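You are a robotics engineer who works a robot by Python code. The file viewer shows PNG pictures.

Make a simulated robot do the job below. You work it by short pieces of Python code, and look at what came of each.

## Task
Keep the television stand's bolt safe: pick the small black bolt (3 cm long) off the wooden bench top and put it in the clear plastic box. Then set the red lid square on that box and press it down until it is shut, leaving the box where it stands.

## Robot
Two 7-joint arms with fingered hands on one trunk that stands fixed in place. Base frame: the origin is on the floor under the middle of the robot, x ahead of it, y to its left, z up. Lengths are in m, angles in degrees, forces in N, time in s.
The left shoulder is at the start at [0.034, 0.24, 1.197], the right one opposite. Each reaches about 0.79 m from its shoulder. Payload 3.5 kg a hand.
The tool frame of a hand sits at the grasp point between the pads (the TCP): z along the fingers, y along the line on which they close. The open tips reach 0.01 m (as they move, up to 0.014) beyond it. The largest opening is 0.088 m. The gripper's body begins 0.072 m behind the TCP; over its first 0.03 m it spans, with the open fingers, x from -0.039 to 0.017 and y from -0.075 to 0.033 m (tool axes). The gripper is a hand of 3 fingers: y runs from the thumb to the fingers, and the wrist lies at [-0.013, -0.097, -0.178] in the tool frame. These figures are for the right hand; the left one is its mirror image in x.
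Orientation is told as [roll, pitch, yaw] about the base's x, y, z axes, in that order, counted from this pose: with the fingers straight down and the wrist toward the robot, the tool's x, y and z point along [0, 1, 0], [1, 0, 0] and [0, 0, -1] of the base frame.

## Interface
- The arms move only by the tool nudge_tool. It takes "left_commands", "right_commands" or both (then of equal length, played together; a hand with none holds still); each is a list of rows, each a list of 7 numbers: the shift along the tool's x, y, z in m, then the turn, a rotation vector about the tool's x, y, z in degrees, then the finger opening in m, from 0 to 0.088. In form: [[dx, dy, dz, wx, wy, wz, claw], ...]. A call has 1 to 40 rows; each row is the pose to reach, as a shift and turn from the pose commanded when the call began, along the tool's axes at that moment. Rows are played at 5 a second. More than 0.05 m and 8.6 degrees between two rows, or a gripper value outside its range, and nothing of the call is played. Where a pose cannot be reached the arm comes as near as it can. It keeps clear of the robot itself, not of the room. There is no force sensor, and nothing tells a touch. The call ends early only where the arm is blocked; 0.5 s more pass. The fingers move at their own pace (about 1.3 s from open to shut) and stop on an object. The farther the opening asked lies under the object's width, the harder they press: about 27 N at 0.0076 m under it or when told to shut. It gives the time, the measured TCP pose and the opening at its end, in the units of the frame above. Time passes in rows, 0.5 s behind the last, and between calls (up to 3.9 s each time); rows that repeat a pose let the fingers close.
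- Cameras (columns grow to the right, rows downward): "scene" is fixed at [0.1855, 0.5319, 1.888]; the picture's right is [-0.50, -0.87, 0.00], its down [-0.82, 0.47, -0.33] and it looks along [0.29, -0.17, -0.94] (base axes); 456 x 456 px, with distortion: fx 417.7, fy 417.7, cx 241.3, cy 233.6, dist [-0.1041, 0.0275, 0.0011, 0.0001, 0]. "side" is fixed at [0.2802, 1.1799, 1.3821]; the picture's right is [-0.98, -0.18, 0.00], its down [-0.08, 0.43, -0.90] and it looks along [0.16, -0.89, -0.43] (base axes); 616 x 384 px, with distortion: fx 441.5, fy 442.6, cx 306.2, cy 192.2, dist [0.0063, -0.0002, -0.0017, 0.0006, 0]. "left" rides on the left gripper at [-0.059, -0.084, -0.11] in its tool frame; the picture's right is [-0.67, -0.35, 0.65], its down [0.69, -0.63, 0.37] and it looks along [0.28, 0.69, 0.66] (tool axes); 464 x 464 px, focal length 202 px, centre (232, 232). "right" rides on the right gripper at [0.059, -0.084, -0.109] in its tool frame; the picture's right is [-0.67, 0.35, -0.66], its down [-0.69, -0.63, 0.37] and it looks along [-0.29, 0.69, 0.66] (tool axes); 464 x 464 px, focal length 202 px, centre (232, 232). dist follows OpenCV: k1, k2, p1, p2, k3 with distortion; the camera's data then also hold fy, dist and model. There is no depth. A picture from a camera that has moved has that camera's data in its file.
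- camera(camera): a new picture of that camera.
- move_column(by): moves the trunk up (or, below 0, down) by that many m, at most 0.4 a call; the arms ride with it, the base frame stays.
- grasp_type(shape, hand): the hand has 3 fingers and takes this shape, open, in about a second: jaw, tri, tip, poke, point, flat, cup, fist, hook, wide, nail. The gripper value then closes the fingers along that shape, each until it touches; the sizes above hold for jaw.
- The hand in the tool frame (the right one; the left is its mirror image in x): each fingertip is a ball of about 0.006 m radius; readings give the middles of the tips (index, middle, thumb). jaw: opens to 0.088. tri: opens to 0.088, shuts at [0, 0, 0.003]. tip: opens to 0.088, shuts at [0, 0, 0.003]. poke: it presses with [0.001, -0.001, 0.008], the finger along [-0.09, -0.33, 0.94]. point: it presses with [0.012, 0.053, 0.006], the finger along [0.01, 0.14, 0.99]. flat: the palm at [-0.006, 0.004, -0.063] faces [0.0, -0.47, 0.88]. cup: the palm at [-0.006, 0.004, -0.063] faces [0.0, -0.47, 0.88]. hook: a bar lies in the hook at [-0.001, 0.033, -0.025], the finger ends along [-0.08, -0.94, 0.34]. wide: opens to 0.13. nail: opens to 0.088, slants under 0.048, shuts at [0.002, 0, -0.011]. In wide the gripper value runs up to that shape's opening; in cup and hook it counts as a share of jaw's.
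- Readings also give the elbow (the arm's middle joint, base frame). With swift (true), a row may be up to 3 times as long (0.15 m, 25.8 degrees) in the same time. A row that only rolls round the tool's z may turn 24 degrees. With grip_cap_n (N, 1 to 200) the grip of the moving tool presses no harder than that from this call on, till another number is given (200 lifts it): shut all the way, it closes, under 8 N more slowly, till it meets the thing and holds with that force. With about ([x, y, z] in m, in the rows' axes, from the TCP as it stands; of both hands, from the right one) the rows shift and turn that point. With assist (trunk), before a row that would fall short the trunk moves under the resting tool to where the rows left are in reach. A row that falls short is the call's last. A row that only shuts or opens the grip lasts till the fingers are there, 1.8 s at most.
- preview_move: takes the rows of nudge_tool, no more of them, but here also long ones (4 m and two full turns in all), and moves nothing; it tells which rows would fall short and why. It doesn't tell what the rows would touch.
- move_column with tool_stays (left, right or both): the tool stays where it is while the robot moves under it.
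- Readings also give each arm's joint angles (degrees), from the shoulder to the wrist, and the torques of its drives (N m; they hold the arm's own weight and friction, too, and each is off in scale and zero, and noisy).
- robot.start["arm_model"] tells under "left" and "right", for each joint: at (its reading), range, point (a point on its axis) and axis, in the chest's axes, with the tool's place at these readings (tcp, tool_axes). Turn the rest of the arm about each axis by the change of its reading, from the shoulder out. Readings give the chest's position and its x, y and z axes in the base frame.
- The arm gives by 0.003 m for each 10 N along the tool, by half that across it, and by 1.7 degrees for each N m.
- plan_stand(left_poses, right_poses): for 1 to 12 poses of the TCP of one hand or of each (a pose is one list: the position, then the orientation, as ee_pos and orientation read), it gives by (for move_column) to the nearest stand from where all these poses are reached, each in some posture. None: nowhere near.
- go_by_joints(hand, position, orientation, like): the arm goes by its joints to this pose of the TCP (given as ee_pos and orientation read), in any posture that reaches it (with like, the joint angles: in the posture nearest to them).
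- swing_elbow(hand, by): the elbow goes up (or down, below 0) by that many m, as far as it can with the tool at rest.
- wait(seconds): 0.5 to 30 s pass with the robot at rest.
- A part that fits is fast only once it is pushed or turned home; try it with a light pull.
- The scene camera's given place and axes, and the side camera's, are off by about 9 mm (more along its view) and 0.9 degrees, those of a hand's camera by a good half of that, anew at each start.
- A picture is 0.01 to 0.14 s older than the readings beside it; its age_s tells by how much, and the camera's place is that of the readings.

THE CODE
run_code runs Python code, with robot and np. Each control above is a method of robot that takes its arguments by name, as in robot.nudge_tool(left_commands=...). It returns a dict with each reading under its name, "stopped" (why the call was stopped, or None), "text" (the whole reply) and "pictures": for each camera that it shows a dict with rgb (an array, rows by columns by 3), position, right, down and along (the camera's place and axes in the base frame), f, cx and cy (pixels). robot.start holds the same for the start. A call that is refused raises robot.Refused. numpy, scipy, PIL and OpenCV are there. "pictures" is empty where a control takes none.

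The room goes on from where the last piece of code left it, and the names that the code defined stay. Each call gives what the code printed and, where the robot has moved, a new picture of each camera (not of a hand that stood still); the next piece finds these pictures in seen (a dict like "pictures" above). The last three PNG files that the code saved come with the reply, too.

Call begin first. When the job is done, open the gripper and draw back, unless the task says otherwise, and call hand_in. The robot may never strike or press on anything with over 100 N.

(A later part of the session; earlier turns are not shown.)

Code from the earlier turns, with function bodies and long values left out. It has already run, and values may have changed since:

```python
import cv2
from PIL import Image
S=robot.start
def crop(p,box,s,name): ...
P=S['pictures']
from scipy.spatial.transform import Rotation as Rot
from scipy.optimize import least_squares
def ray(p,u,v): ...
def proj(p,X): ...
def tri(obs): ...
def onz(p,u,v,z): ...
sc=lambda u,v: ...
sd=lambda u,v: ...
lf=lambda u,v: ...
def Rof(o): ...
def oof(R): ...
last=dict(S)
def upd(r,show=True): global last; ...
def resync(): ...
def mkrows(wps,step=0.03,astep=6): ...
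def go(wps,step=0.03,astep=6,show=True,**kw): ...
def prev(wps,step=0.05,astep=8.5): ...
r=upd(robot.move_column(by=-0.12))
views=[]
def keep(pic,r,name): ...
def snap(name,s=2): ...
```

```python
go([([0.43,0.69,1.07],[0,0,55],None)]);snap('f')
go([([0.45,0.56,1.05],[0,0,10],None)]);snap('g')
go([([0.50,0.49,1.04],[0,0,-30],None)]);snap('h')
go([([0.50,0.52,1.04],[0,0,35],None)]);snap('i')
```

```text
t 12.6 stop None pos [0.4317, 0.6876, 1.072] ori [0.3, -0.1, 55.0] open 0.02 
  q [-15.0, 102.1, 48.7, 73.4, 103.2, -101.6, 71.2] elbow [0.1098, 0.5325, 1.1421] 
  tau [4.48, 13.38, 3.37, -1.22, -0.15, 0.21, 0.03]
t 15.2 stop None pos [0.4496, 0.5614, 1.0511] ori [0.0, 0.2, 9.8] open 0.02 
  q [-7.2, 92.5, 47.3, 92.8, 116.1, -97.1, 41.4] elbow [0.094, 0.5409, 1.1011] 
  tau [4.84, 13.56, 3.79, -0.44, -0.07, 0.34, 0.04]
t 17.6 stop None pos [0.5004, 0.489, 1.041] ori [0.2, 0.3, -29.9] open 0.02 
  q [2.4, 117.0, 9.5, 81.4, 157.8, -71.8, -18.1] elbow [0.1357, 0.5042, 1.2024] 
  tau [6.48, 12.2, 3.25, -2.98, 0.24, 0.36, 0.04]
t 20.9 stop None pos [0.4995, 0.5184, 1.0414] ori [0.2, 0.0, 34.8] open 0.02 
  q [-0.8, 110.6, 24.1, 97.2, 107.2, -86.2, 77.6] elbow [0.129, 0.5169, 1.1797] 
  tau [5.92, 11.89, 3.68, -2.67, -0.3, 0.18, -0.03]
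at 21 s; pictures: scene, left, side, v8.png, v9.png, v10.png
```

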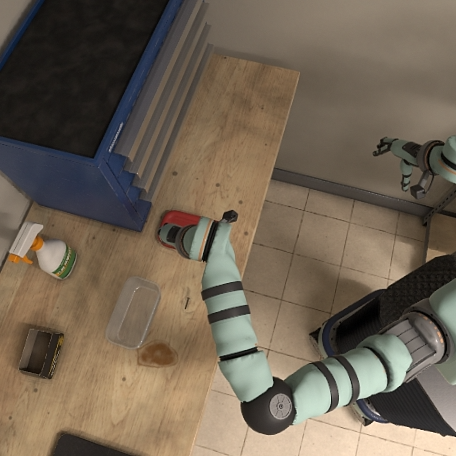

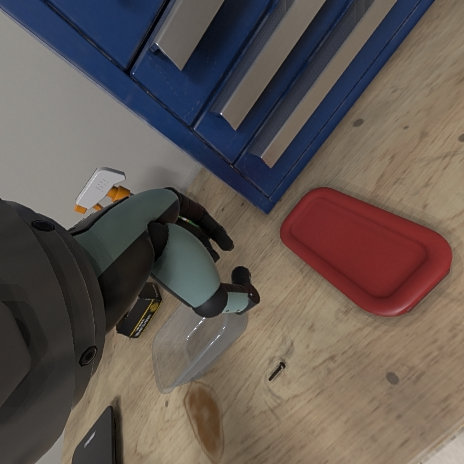

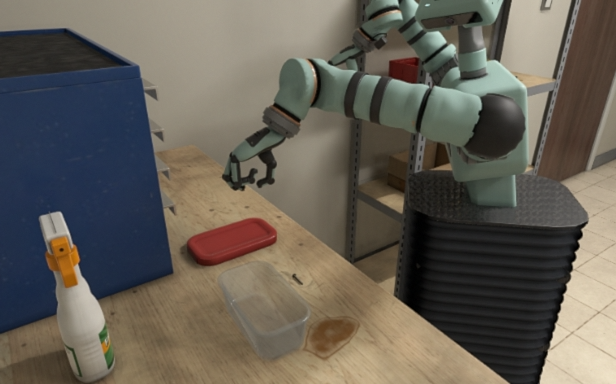

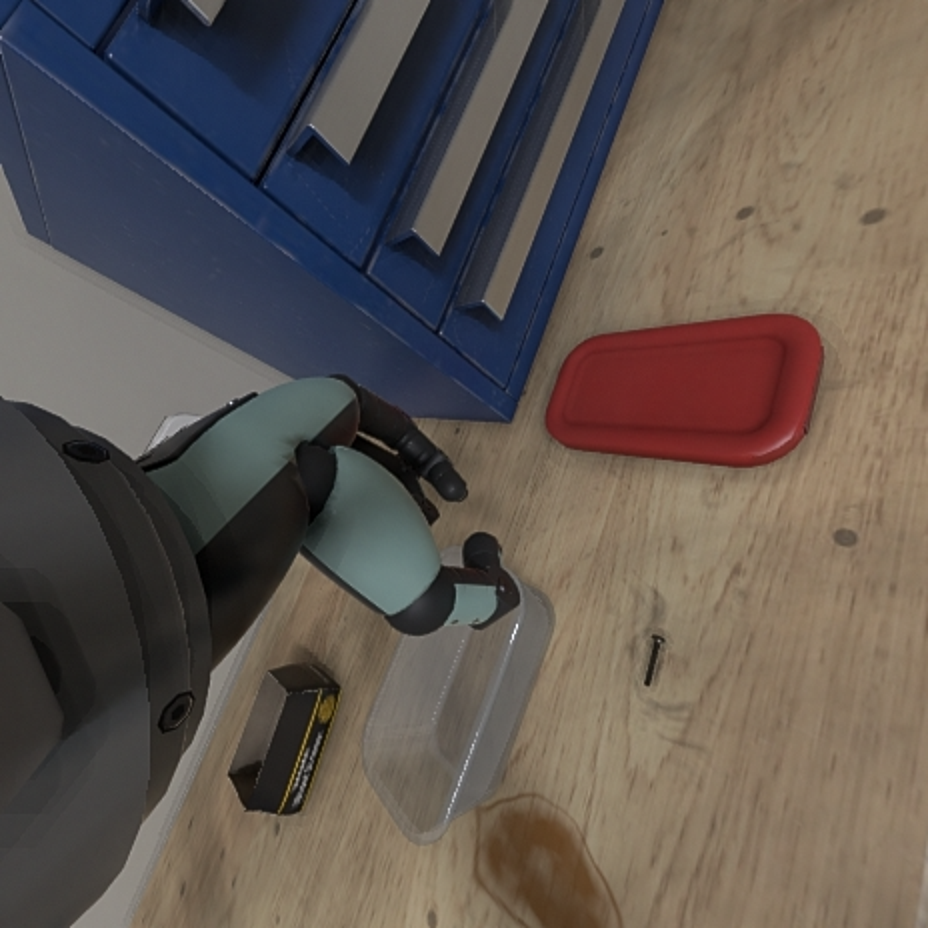

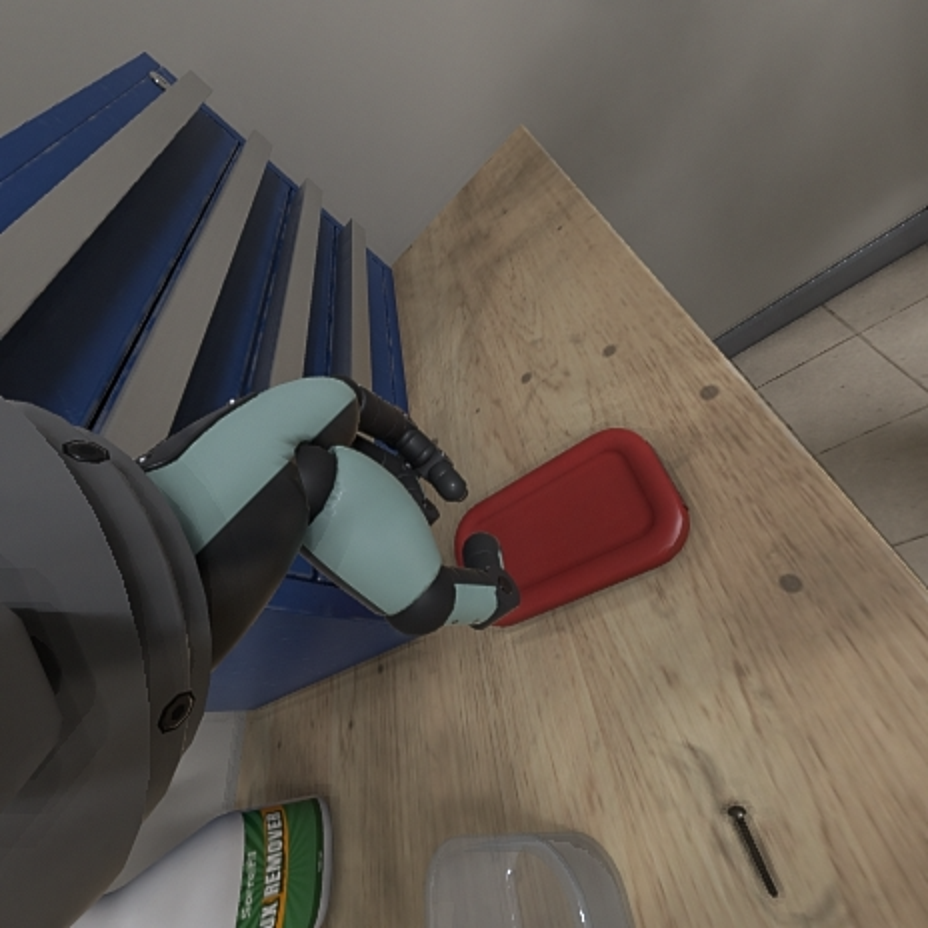

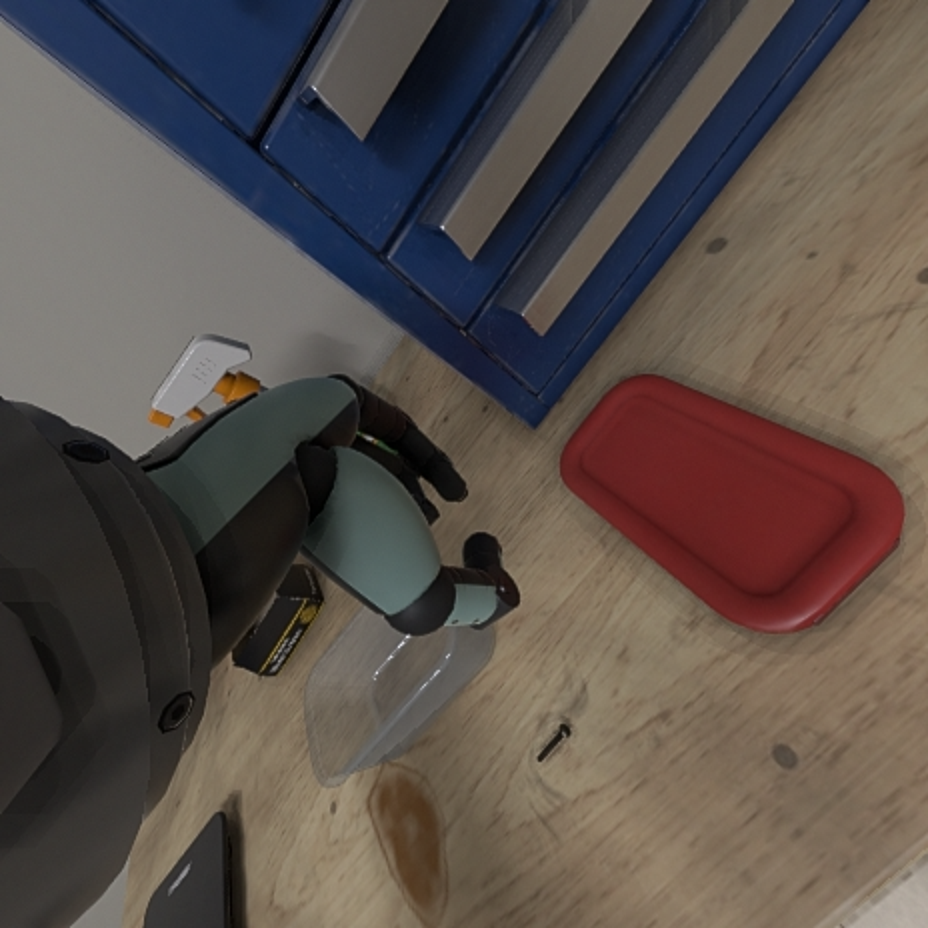

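```python
for v in views:
    p=v['pic'];Rc=np.stack([p['right'],p['down'],p['along']],1)
    print(v['name'],v['R'].T@(p['position']-v['p']),(v['R'].T@Rc)[:,2])
handmask=np.ones((464,464),np.uint8)
cv2.fillPoly(handmask,[np.array([(0,190),(70,215),(130,185),(180,180),(240,215),(245,262),(290,320),(290,345),(240,335),(150,290),(112,335),(95,385),(45,464),(0,464)])],0)
X0,X1,Y0,Y1=0.15,0.80,0.2,0.95
def ortho(p,z,res=0.001,box=(X0,X1,Y0,Y1),mask=None):
    xs=np.arange(box[0],box[1],res);ys=np.arange(box[2],box[3],res)
    gx,gy=np.meshgrid(xs,ys);G=np.stack([gx.ravel(),gy.ravel(),np.full(gx.size,z)],1)
    c=(G-p['position'])@np.stack([p['right'],p['down'],p['along']],1)
    if p.get('dist') is not None: uv=proj(p,G)
    else: uv=np.stack([p['cx']+p['f']*c[:,0]/c[:,2],p['cy']+p['f']*c[:,1]/c[:,2]],1)
    uv[c[:,2]<0.02]=-100
    mx,my=uv[:,0].reshape(gx.shape).astype(np.float32),uv[:,1].reshape(gx.shape).astype(np.float32)
    im=cv2.remap(p['rgb'],mx,my,cv2.INTER_CUBIC)
    m=cv2.remap(np.ones(p['rgb'].shape[:2],np.uint8) if mask is None else mask,mx,my,cv2.INTER_NEAREST)
    return im,m
O=[ortho(v['pic'],0.903,mask=handmask) for v in views]
Image.fromarray(np.concatenate([np.concatenate([O[i][0] for i in r],1) for r in ((2,3,4),(7,8,9))],0)).save('a.png')
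```

```text
start [-0.0612 -0.0847 -0.11  ] [0.2872 0.6943 0.6601]
down [-0.0596 -0.0846 -0.1093] [0.2841 0.6939 0.6617]
a [-0.0594 -0.0852 -0.1102] [0.2852 0.6959 0.6591]
b [-0.0597 -0.0849 -0.1099] [0.2834 0.6932 0.6628]
c [-0.0608 -0.0853 -0.1102] [0.2851 0.6943 0.6608]
d [-0.0585 -0.0832 -0.1091] [0.2847 0.695  0.6604]
e [-0.0586 -0.0846 -0.1097] [0.2863 0.6939 0.6607]
f [-0.0589 -0.085  -0.1072] [0.2855 0.6934 0.6615]
g [-0.0618 -0.0836 -0.1095] [0.2847 0.695  0.6603]
h [-0.0592 -0.0829 -0.1091] [0.2831 0.6949 0.6611]
i [-0.0583 -0.0846 -0.1101] [0.2841 0.6947 0.6608]
at 21 s; pictures: a.png
```

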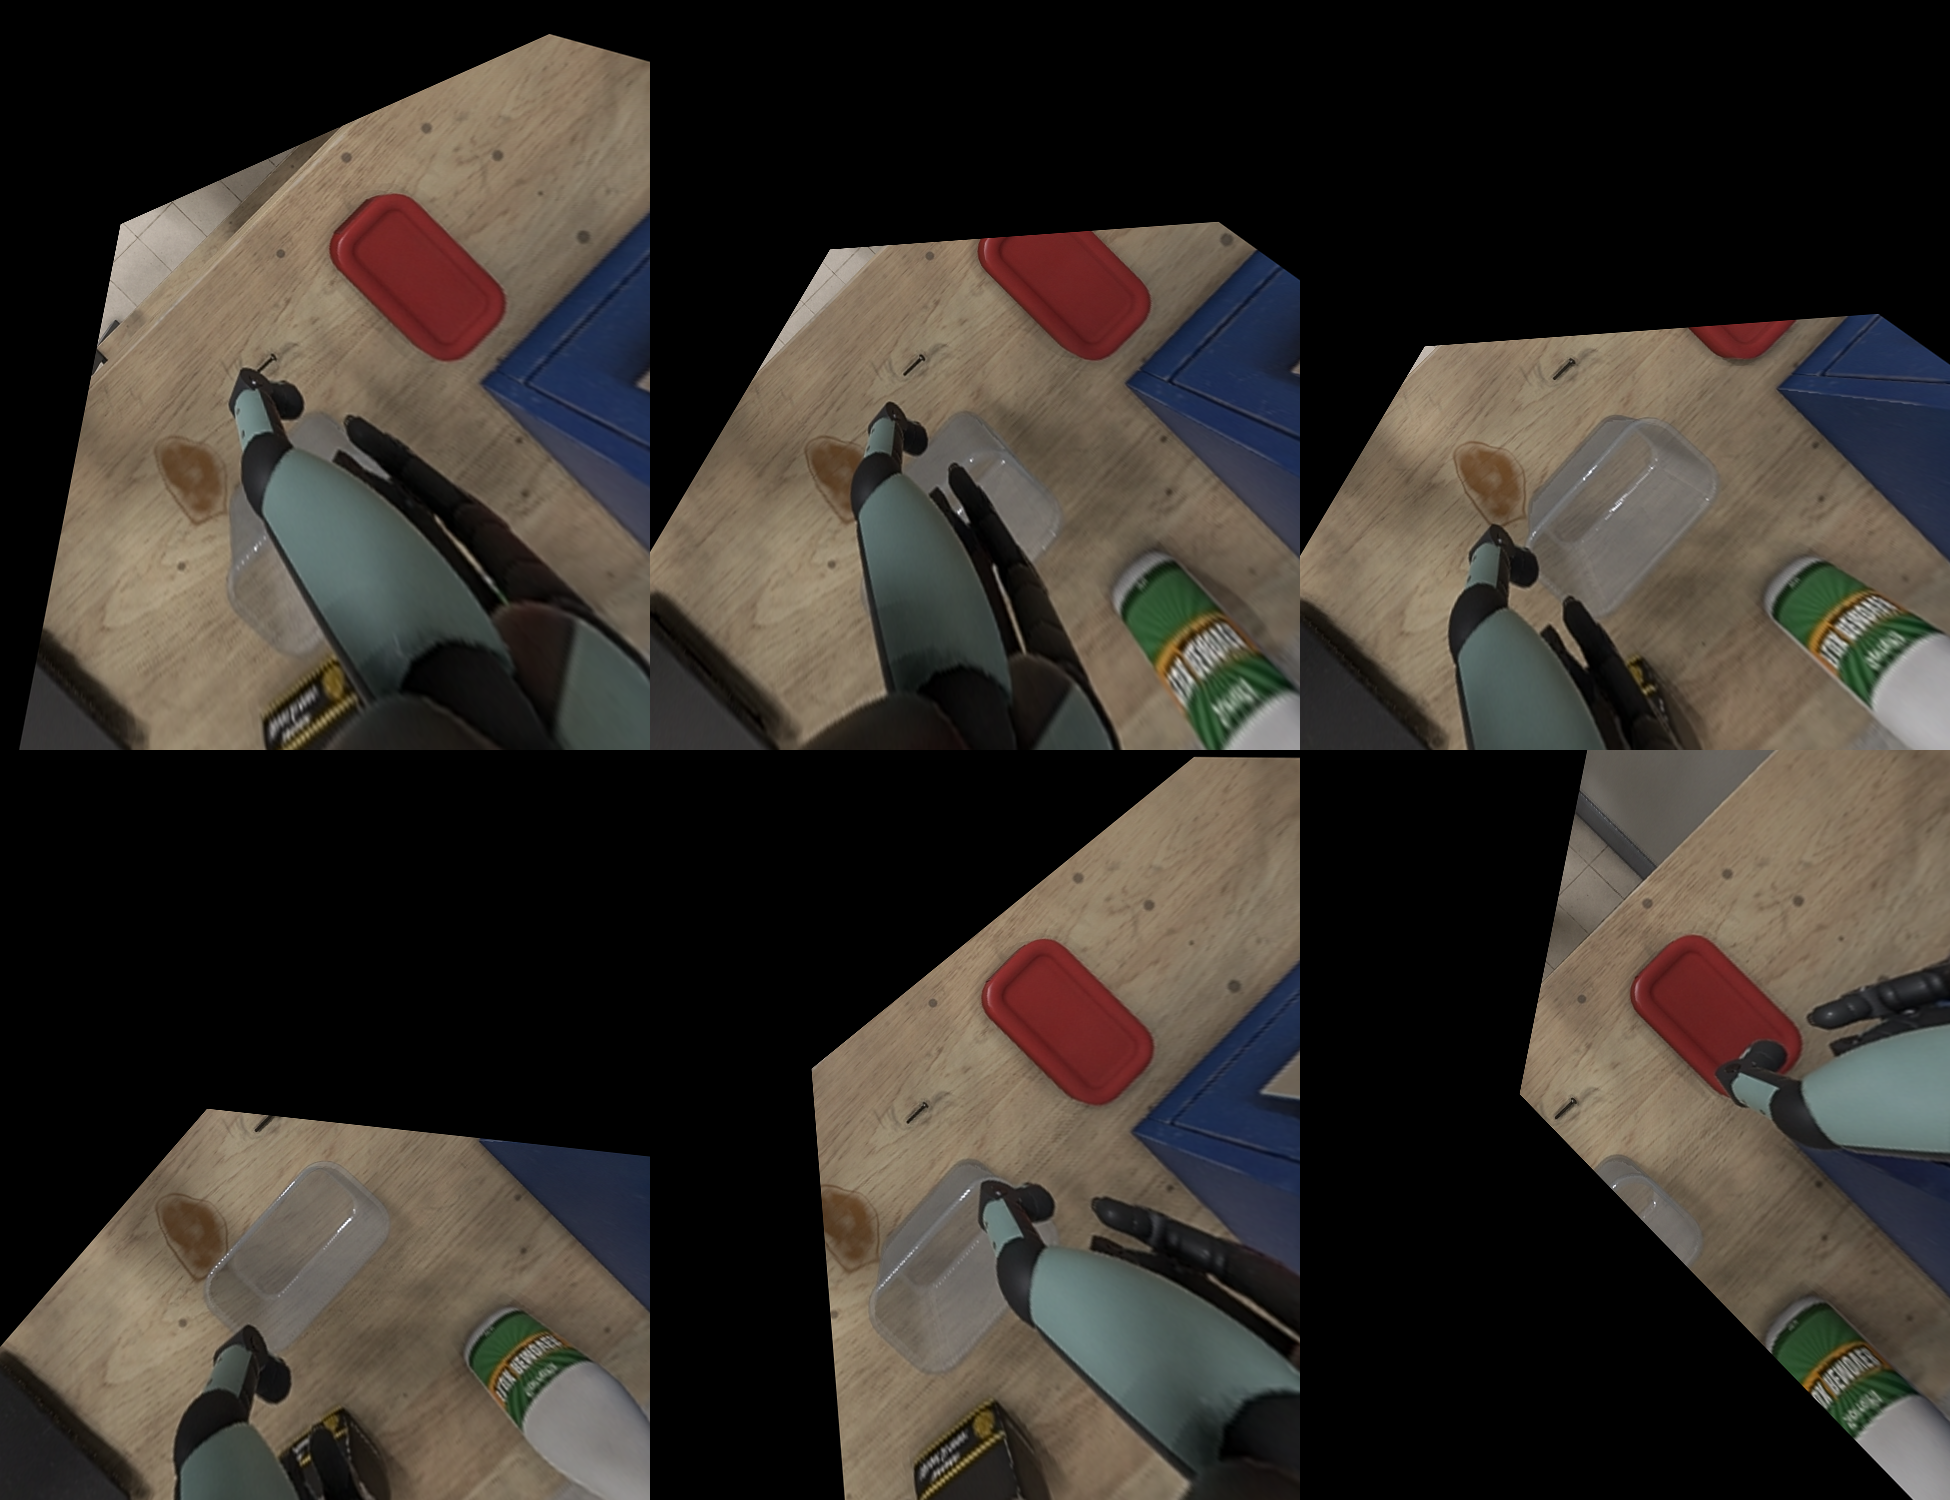

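```python
def Rcam(p): return np.stack([p['right'],p['down'],p['along']],1)
def orth(M):
    u,_,vt=np.linalg.svd(M);return u@vt
Mr=orth(sum(v['R'].T@Rcam(v['pic']) for v in views));Mt=np.mean([v['R'].T@(v['pic']['position']-v['p']) for v in views],0)
print(Mt,Mr)
def fuse(v):
    Rt=orth(orth(Rcam(v['pic']))@Mr.T+v['R'])
    pt=0.5*(v['p']+v['pic']['position']-Rt@Mt)
    return pt,Rt
def mkpic(base,pos,Rc):
    q=dict(base);q.update(position=pos,right=Rc[:,0],down=Rc[:,1],along=Rc[:,2]);return q
def woodmask(im,m):
    f=cv2.GaussianBlur(im,(0,0),2).astype(float);r,g,b=f[...,0],f[...,1],f[...,2]
    w=(r>b*1.17)&(r<g*1.6)&(r>=g*1.05)&(r>55)&(m>0)
    gx,gy=np.meshgrid(np.arange(X0,X1,0.001),np.arange(Y0,Y1,0.001))
    w&=(gx+gy>0.84)
    w=cv2.morphologyEx(w.astype(np.uint8),cv2.MORPH_CLOSE,np.ones((9,9),np.uint8))
    return w
def hp(im):
    g=cv2.cvtColor(im,cv2.COLOR_RGB2GRAY).astype(np.float32)
    return cv2.GaussianBlur(g,(0,0),1.2)/ (cv2.GaussianBlur(g,(0,0),6)+1)-1
def matches(pics,masks,z,sr=12,h=16,thr=0.7):
    Os=[ortho(p,z,mask=m) for p,m in zip(pics,masks)]
    W=[cv2.erode(woodmask(*o),np.ones((2*h+5,2*h+5),np.uint8),borderValue=0) for o in Os];H=[hp(o[0]) for o in Os]
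    out=[]
    for i in range(len(pics)):
        for j in range(i+1,len(pics)):
            for y in range(h+sr,H[0].shape[0]-h-sr,16):
                for x in range(h+sr,H[0].shape[1]-h-sr,16):
                    if not(W[i][y,x] and W[j][y,x]):continue
                    c=cv2.matchTemplate(H[j][y-h-sr:y+h+sr+1,x-h-sr:x+h+sr+1],H[i][y-h:y+h+1,x-h:x+h+1],cv2.TM_CCOEFF_NORMED)
                    _,mx,_,(a,b)=cv2.minMaxLoc(c)
                    if mx<thr or min(a,b)<1 or max(a,b)>2*sr-1:continue
                    n=c[b-1:b+2,a-1:a+2];g=np.array([n[1,2]-n[1,0],n[2,1]-n[0,1]])/2
                    xy=(n[2,2]+n[0,0]-n[0,2]-n[2,0])/4
                    Hs=np.array([[n[1,2]+n[1,0]-2*n[1,1],xy],[xy,n[2,1]+n[0,1]-2*n[1,1]]])
                    if np.linalg.eigvalsh(Hs).max()>-0.02:continue
                    d=-np.linalg.solve(Hs,g)
                    if np.abs(d).max()>1:continue
                    A=[X0+x*.001,Y0+y*.001,z];B=[X0+(x+a-sr+d[0])*.001,Y0+(y+b-sr+d[1])*.001,z]
                    da=Rcam(pics[i]).T@(A-pics[i]['position']);db=Rcam(pics[j]).T@(B-pics[j]['position'])
                    out.append((i,j,*(da/np.linalg.norm(da)),*(db/np.linalg.norm(db))))
    return np.array(out)
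nv=len(views);F=[fuse(v) for v in views]
fixed=[P['scene'],P['side']]
def cams(x):
    dR=Rot.from_rotvec(x[3:6]).as_matrix();C=[]
    for k,(pt,Rt) in enumerate(F):
        e=x[7+6*k:13+6*k];Rk=Rot.from_rotvec(e[3:]).as_matrix()@Rt
        C.append((pt+e[:3]+Rk@(Mt+x[:3]),Rk@dR@Mr))
    for k,p in enumerate(fixed):
        e=x[7+6*(len(F)+k):13+6*(len(F)+k)]
        C.append((p['position']+e[:3],Rot.from_rotvec(e[3:]).as_matrix()@orth(Rcam(p))))
    return C
def res(x,M):
    C=cams(x);pos=np.array([c[0] for c in C]);RR=np.array([c[1] for c in C]);z=x[6]
    def pt(idx,d):
        w=np.einsum('nij,nj->ni',RR[idx],d);o=pos[idx];return (o+w*((z-o[:,2])/w[:,2])[:,None])[:,:2]
    r=(pt(M[:,0].astype(int),M[:,2:5])-pt(M[:,1].astype(int),M[:,5:8])).ravel()/0.0007
    r=np.sign(r)*np.sqrt(np.log1p(r*r))
    sig=np.r_[[0.004]*3,[0.007]*3,1,np.tile([0.0006]*3+[0.0012]*3,len(F)),np.tile([0.008]*3+[0.012]*3,2)]
    x0=np.zeros(len(x));x0[6]=0.905
    return np.r_[r*0.6,(x-x0)/sig]
x=np.zeros(7+6*(nv+2));x[6]=0.903
base=[v['pic'] for v in views]+fixed;masks=[handmask]*nv+[None,None]
for it in range(3):
    pics=[mkpic(b,*c) for b,c in zip(base,cams(x))]
    M=matches(pics,masks,x[6],sr=14 if it==0 else 6)
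    s=least_squares(res,x,args=(M,),x_scale=0.001);x=s.x
    print(len(M),np.median(np.abs(s.fun[:2*len(M)])),x[:3],np.degrees(x[3:6]),x[6],np.bincount(M[:,:2].astype(int).ravel()))
print(np.sqrt(np.diag(np.linalg.inv(s.jac.T@s.jac)))[:7]);print(x[7:].reshape(-1,6))
pics=[mkpic(b,*c) for b,c in zip(base,cams(x))]
```

```text
[-0.0596 -0.0844 -0.1095] [[-0.6699  0.6856  0.2848]
 [-0.3489 -0.6294  0.6944]
 [ 0.6554  0.3658  0.6608]]
6545 0.10800523301580262 [ 0.0022 -0.007  -0.0014] [ 0.0107 -0.1896  0.0808] 0.8948110448124171 [1259  932 1311 1120 1217  869  637 1092 1105  885  777  864 1022]
10023 0.08842107685892317 [ 0.0022 -0.007  -0.0014] [ 0.0064 -0.1959  0.0777] 0.8948940606350849 [1663 1241 1769 1432 1454 1208  882 1488 1557 1321 1084 3164 1783]
10023 0.08837171800793411 [ 0.0022 -0.007  -0.0014] [ 0.0076 -0.1955  0.0777] 0.8948861358060942 [1664 1241 1777 1432 1450 1206  878 1488 1551 1321 1085 3164 1789]
[0.0005 0.0005 0.0033 0.0004 0.0004 0.0019 0.0034]
[[ 0.0003  0.0001 -0.0006  0.0013 -0.0007  0.001 ]
 [ 0.0001  0.0002 -0.0002  0.0012 -0.0002 -0.0004]
 [-0.0003 -0.0004 -0.0001 -0.      0.0007  0.0001]
 [ 0.0008  0.0005  0.0007 -0.0017 -0.0003 -0.0009]
 [ 0.0001 -0.0001 -0.0002 -0.0001 -0.0007  0.0001]
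 [ 0.0001  0.0003  0.     -0.0009 -0.0003 -0.0006]
 [-0.     -0.0006 -0.0002 -0.0004 -0.0005 -0.0002]
 [-0.0004  0.0001  0.0001  0.0002 -0.0004  0.0007]
 [-0.0006  0.0001  0.0006  0.0004 -0.0005  0.0004]
 [-0.0001 -0.0001  0.0004  0.0003  0.0007 -0.0003]
 [-0.0001 -0.0001 -0.0005  0.0009 -0.0003 -0.    ]
 [-0.0043  0.004   0.0072  0.0008 -0.0122  0.0089]
 [ 0.0022 -0.0069 -0.0112  0.0082  0.0013  0.001 ]]
at 21 s; pictures: none, as the robot has not moved
```

```python
xb=x.copy();Mt2=Mt+x[:3];Mr2=Rot.from_rotvec(x[3:6]).as_matrix()@Mr;zb=x[6]
def toolcam(pic,t=None,R=None): return mkpic(pic,Mt2 if t is None else t,Mr2 if R is None else R)
def over(pic,box,s,items,name=None):
    im=np.array(Image.fromarray(pic['rgb']).crop(box).resize(((box[2]-box[0])*s,(box[3]-box[1])*s),Image.BICUBIC))
    im=np.ascontiguousarray((255*(im/255.)**0.7).astype(np.uint8))
    for it in items:
        kind,X,col=it[:3];pp=it[3] if len(it)>3 else pic
        uv=(proj(pp,np.array(X,float))+0.5-np.array(box[:2]))*s-0.5
        if kind=='line': cv2.polylines(im,[np.round(uv*16).astype(np.int32)],False,col,1,cv2.LINE_AA,4)
        elif kind=='pt':
            for q in uv: cv2.circle(im,tuple(int(a) for a in np.round(q*16)),24,col,-1,cv2.LINE_AA,4)
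        elif kind=='ball':
            for c in np.atleast_2d(X):
                d=c-pp['position'];d/=np.linalg.norm(d);a=np.cross(d,[0.3,0.1,1]);a/=np.linalg.norm(a);b=np.cross(d,a)
                t=np.linspace(0,2*np.pi,40)[:,None];uv=(proj(pp,c+0.006*(np.cos(t)*a+np.sin(t)*b))+0.5-np.array(box[:2]))*s-0.5
                cv2.polylines(im,[np.round(uv*16).astype(np.int32)],False,col,1,cv2.LINE_AA,4)
    if name: Image.fromarray(im).save(name)
    return im
for k,nm in ((0,'a.png'),(8,'b.png')):
    v=views[k];over(v['pic'],(190,190,300,350),6,[('ball',v['tips'],(0,255,0),toolcam(v['pic'])),('ball',v['tips'],(255,0,0),toolcam(v['pic'],Mt,Mr))],nm)
```

```text
at 21 s; pictures: a.png, b.png
```

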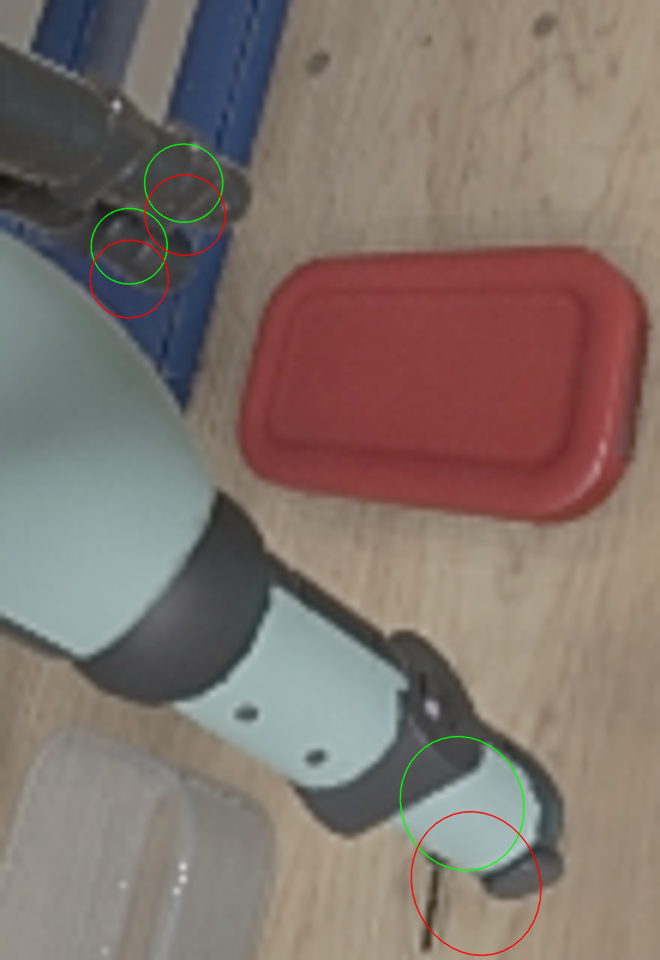

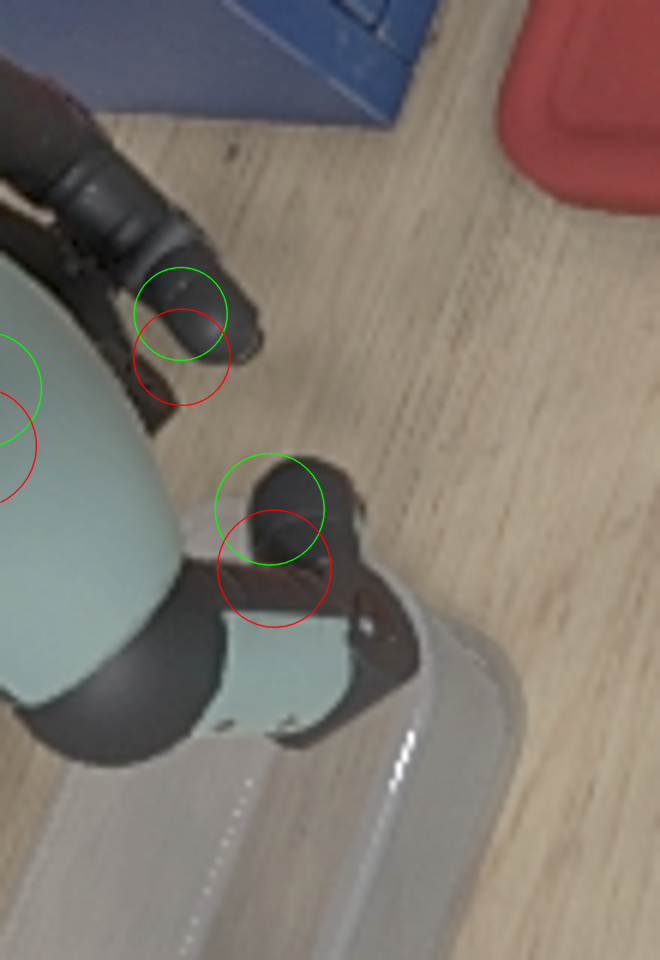

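```python
for dz in (0,-0.003,-0.005,-0.007):
    o=[]
    for k in (0,8):
        v=views[k];o.append(((proj(toolcam(v['pic'],Mt2+[0,0,dz]),v['tips'])+.5-[190,190])*6).round().tolist())
    print(dz,o)
for k,nm in ((0,'a.png'),(8,'b.png')):
    v=views[k];over(v['pic'],(190,190,300,350),6,[('ball',v['tips'],(0,255,0),toolcam(v['pic'],Mt2+[0,0,-0.005]))],nm)
```

```text
0 [[[184.0, 183.0], [129.0, 246.0], [462.0, 802.0]], [[181.0, 314.0], [-17.0, 390.0], [270.0, 509.0]]]
-0.003 [[[197.0, 191.0], [143.0, 253.0], [478.0, 804.0]], [[197.0, 322.0], [6.0, 398.0], [287.0, 515.0]]]
-0.005 [[[206.0, 196.0], [152.0, 258.0], [488.0, 806.0]], [[207.0, 327.0], [21.0, 403.0], [298.0, 519.0]]]
-0.007 [[[215.0, 201.0], [160.0, 262.0], [499.0, 807.0]], [[217.0, 332.0], [35.0, 409.0], [309.0, 523.0]]]
at 21 s; pictures: a.png, b.png
```

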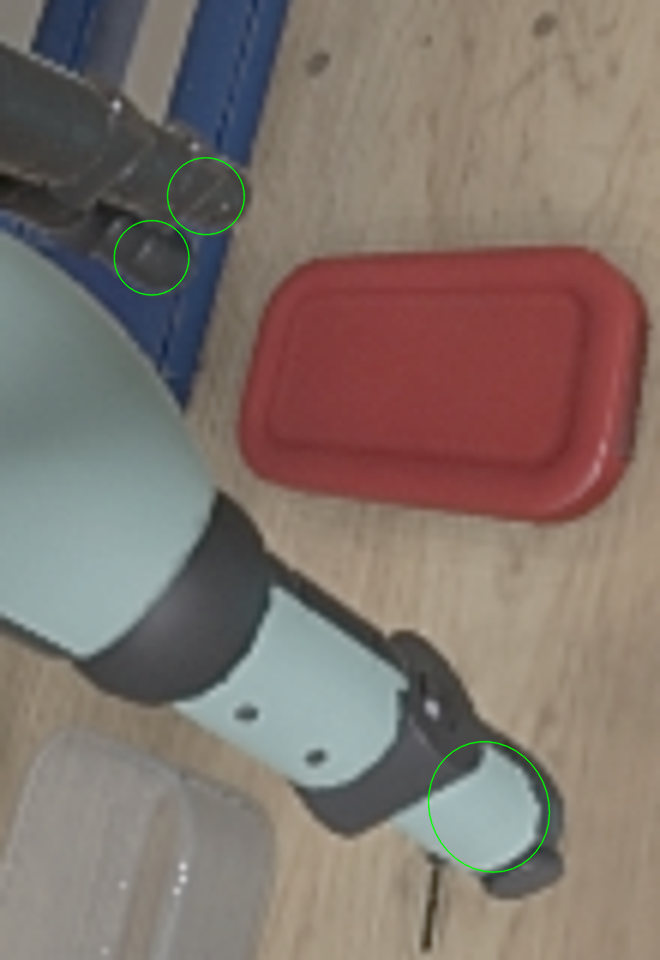

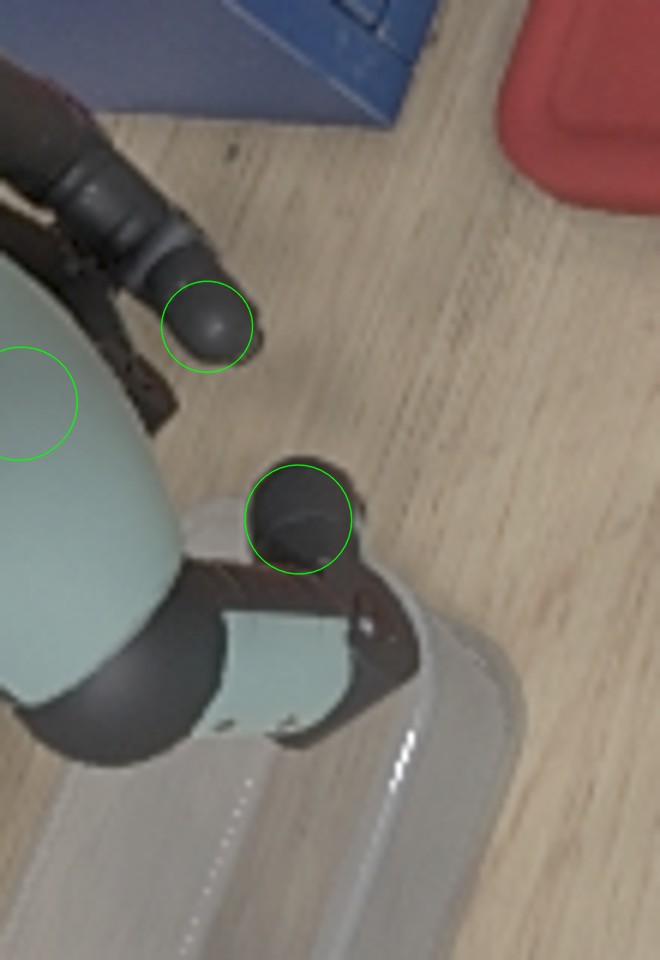

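```python
Mt2=Mt2+[0,0,-0.005];zb=xb[6]+0.005
for p in pics: p['position']=p['position']+[0,0,0.005]
SC,SD=pics[-2],pics[-1];hp_=pics[:-2]
def cal(pic,r):
    pt,Rt=fuse(dict(pic=pic,p=np.array(r['left_ee_pos']),R=Rof(r['left_orientation'])))
    return mkpic(pic,pt+Rt@Mt2,Rt@Mr2)
def fx(name,pic):
    b=SC if name=='scene' else SD
    q=dict(b);q['rgb']=pic['rgb'];return q
def grid(im,box,res,st=0.01):
    im=np.ascontiguousarray(im)
    for a in np.arange(np.ceil(box[0]/st)*st,box[1],st):
        u=int(round((a-box[0])/res));cv2.line(im,(u,0),(u,im.shape[0]),(0,255,255),1) ;cv2.putText(im,f'{a:.2f}',(u+2,12),0,0.4,(255,255,255),1)
    for a in np.arange(np.ceil(box[2]/st)*st,box[3],st):
        u=int(round((a-box[2])/res));cv2.line(im,(0,u),(im.shape[1],u),(0,255,255),1);cv2.putText(im,f'{a:.2f}',(2,u-2),0,0.4,(255,255,255),1)
    return im
bx=(0.38,0.44,0.53,0.59)
T=[grid(ortho(hp_[k],zb+0.003,0.000125,bx)[0],bx,0.000125) for k in (1,3,4,8,9,10)]
Image.fromarray(np.concatenate([np.concatenate(T[:3],1),np.concatenate(T[3:],1)],0)).save('a.png')
```

```text
at 21 s; pictures: a.png
```

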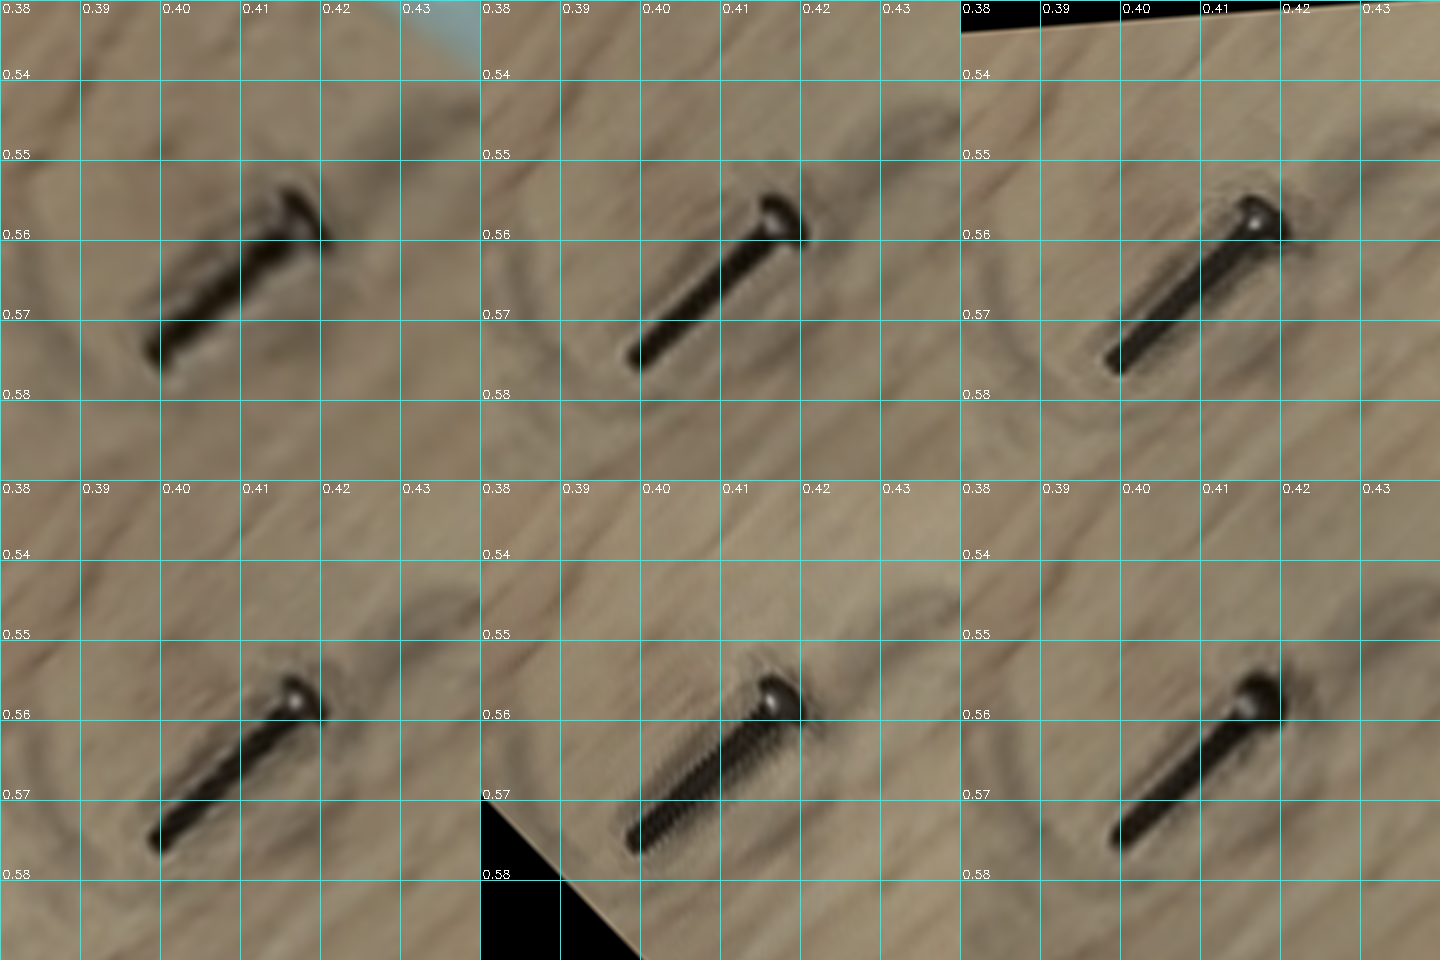

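```python
def rrect(cx,cy,ang,L,W,r,z,n=12):
    pts=[]
    for k,(sx,sy) in enumerate(((1,1),(-1,1),(-1,-1),(1,-1))):
        t=np.radians(np.linspace(90*k,90*k+90,n));pts+=list(np.stack([sx*(L/2-r)+r*np.cos(t),sy*(W/2-r)+r*np.sin(t)],1))
    pts=np.array(pts+[pts[0]]);a=np.radians(ang);Rm=np.array([[np.cos(a),-np.sin(a)],[np.sin(a),np.cos(a)]])
    q=pts@Rm.T+[cx,cy];return np.c_[q,np.full(len(q),z)]
def ortho2(p,z,c,ang,L,W,res):
    a=np.radians(ang);u=np.array([np.cos(a),np.sin(a),0]);w=np.array([np.sin(a),-np.cos(a),0])
    xs=np.arange(-L/2,L/2,res);ys=np.arange(-W/2,W/2,res);gx,gy=np.meshgrid(xs,ys)
    G=np.array([c[0],c[1],z])+gx.reshape(-1,1)*u+gy.reshape(-1,1)*w
    uv=proj(p,G);im=cv2.remap(p['rgb'],uv[:,0].reshape(gx.shape).astype(np.float32),uv[:,1].reshape(gx.shape).astype(np.float32),cv2.INTER_CUBIC)
    return im
def ticks(im,res,st=0.01):
    im=np.ascontiguousarray(im);h,w=im.shape[:2]
    for i in range(-15,16):
        for j in range(-15,16):
            cv2.circle(im,(int(round(w/2+i*st/res)),int(round(h/2+j*st/res))),2 if (i%5==0 and j%5==0) else 1,(0,255,255) if i and j else (255,255,0),-1)
    return im
def enh(im): return np.clip((im.astype(float)-50)*2.0,0,255).astype(np.uint8)
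T=[ticks(enh(ortho2(p,0.955,(0.445,0.675),-45,0.2,0.13,1/3500)),1/3500) for p in (hp_[1],hp_[4],hp_[5],hp_[6],hp_[7],hp_[8],SC,SD)]
Image.fromarray(np.concatenate([np.concatenate(T[i:i+2],1) for i in (0,2,4,6)],0)).save('a.png')
```

```text
at 21 s; pictures: a.png
```

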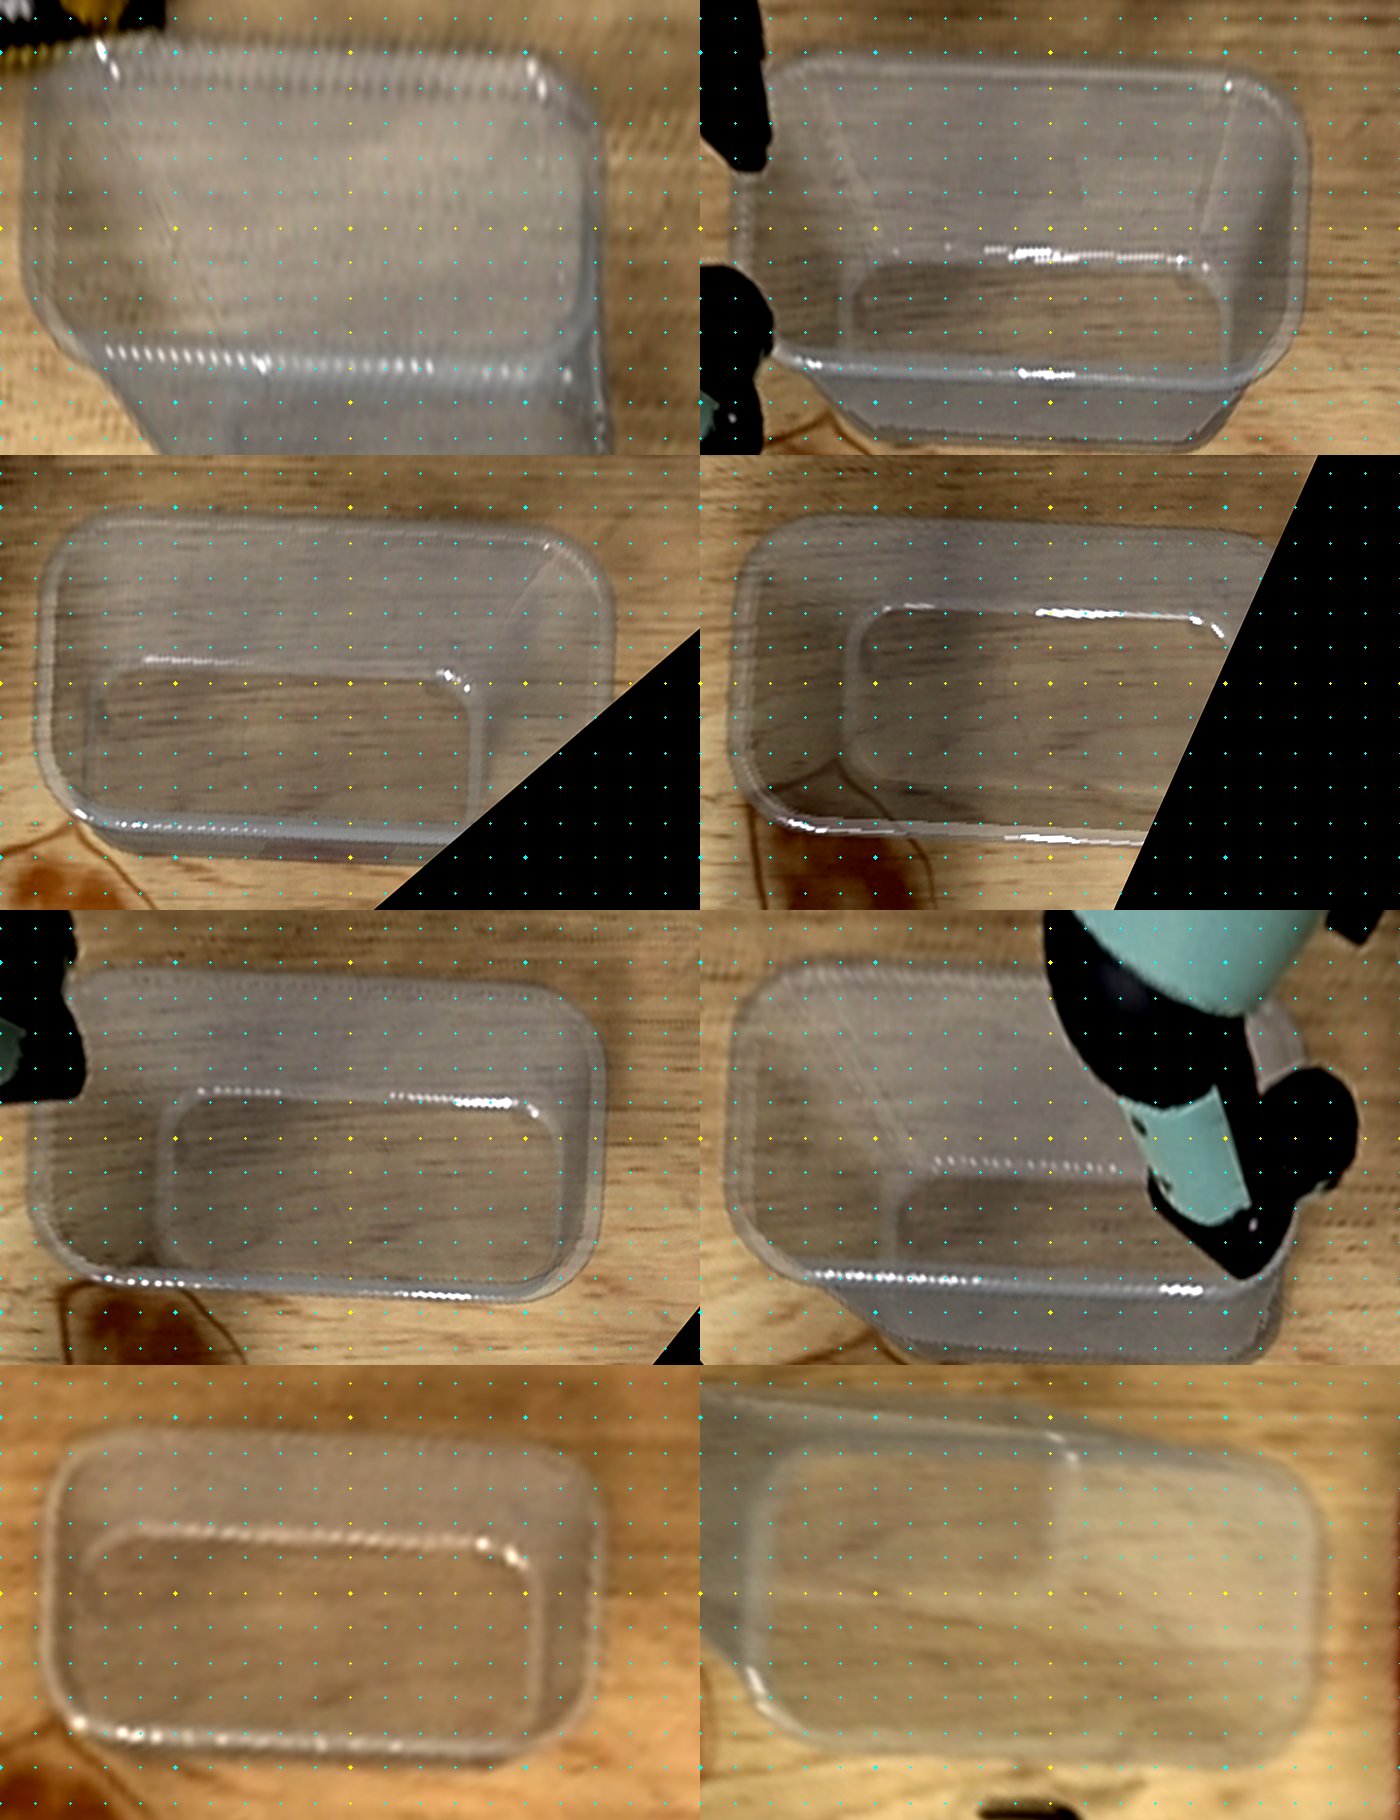

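```python
def unorth(u,v,z,c,ang,L,W,res):
    a=np.radians(ang);e=np.array([np.cos(a),np.sin(a),0]);w=np.array([np.sin(a),-np.cos(a),0])
    return np.array([c[0],c[1],z])+(u*res-L/2)*e+(v*res-W/2)*w
def sdf(q,cx,cy,ang,L,W,r):
    a=np.radians(ang);d=q[:,:2]-[cx,cy];l=np.abs(np.stack([d@[np.cos(a),np.sin(a)],d@[-np.sin(a),np.cos(a)]],1))-[L/2-r,W/2-r]
    return np.linalg.norm(np.maximum(l,0),axis=1)+np.minimum(l.max(1),0)-r
obs=[(hp_[1],[(20,230),(605,160),(350,38)]),(hp_[4],[(31,230),(612,160),(606,290),(350,58),(200,54),(500,65),(590,95)]),(hp_[5],[(34,250),(40,130),(616,160),(200,54),(350,59),(500,65),(62,72),(595,97),(55,340)]),
(hp_[6],[(27,250),(33,130),(200,62),(350,66),(500,71),(350,386),(200,380),(55,85),(50,350)]),(hp_[7],[(26,260),(607,160),(604,280),(200,58),(350,65),(500,71),(450,391),(585,100),(575,372)]),(hp_[8],[(24,260),(28,130),(200,52),(300,55)]),
(SC,[(40,260),(606,160),(200,66),(350,70),(500,76)]),(SD,[(625,160),(620,280),(350,398),(500,403)])]
Oo=[];Dd=[]
for p,l in obs:
    for u,v in l:
        X=unorth(u,v,0.955,(0.445,0.675),-45,0.2,0.13,1/3500);Oo.append(p['position']);Dd.append(X-p['position'])
Oo=np.array(Oo);Dd=np.array(Dd)
def rb(t):
    q=Oo+Dd*((t[6]-Oo[:,2])/Dd[:,2])[:,None];return sdf(q,*t[:6])
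s=least_squares(rb,[0.44,0.68,-47,0.163,0.09,0.02,0.958],x_scale=[.001,.001,1,.001,.001,.001,.001]);BOX=s.x;print('box',BOX,np.std(s.fun));print((s.fun*1000).round(1))
def redmask(rgb):
    f=rgb.astype(float);return (f[...,0]-1.9*f[...,1])
def lidcontour(p,mask=None,up=4):
    m=cv2.resize(redmask(p['rgb']).astype(np.float32),None,fx=up,fy=up,interpolation=cv2.INTER_CUBIC)
    b=((m>-8)&(cv2.resize(p['rgb'][...,0],None,fx=up,fy=up)>35)&(cv2.resize(p['rgb'][...,2].astype(np.float32)-0.55*p['rgb'][...,1],None,fx=up,fy=up)>0)).astype(np.uint8)
    b=cv2.morphologyEx(b,cv2.MORPH_OPEN,np.ones((9,9),np.uint8))
    cs,_=cv2.findContours(b,cv2.RETR_EXTERNAL,cv2.CHAIN_APPROX_NONE);c=max(cs,key=cv2.contourArea)[:,0].astype(float)
    c=(c+.5)/up-.5;H,W=p['rgb'].shape[:2]
    ok=(c[:,0]>2)&(c[:,1]>2)&(c[:,0]<W-3)&(c[:,1]<H-3)
    if mask is not None: ok&=mask[c[:,1].round().astype(int).clip(0,H-1),c[:,0].round().astype(int).clip(0,W-1)]>0
    return c[ok][::6]
T=[ticks(enh(ortho2(p,0.91,(0.555,0.47),45,0.22,0.14,1/3200)),1/3200) for p in (hp_[0],hp_[2],hp_[3],hp_[8],hp_[9],hp_[10],SC,SD)]
Image.fromarray(np.concatenate([np.concatenate(T[i:i+2],1) for i in (0,2,4,6)],0)).save('a.png')
```

```text
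box [  0.4388   0.6807 -47.4047   0.1614   0.0893   0.0234   0.9595] 0.0005920806733653005
[ 0.1  1.   1.4 -0.5  0.3  0.1 -0.5 -1.1 -0.7 -0.6  0.2 -0.  -0.2  0.3  0.7  0.8  1.3 -0.1 -0.8  0.4  0.2 -0.   0.6  1.  -0.6 -0.5  0.1 -0.5  0.2
 -0.1  0.5  0.2  0.   0.1  0.8 -0.2  0.8 -0.1  0.3 -0.5 -0.2 -1.  -0.8 -1.2 -0.6 -0.5 -0.2 -0.5  0.5  0.1]
at 21 s; pictures: a.png
```

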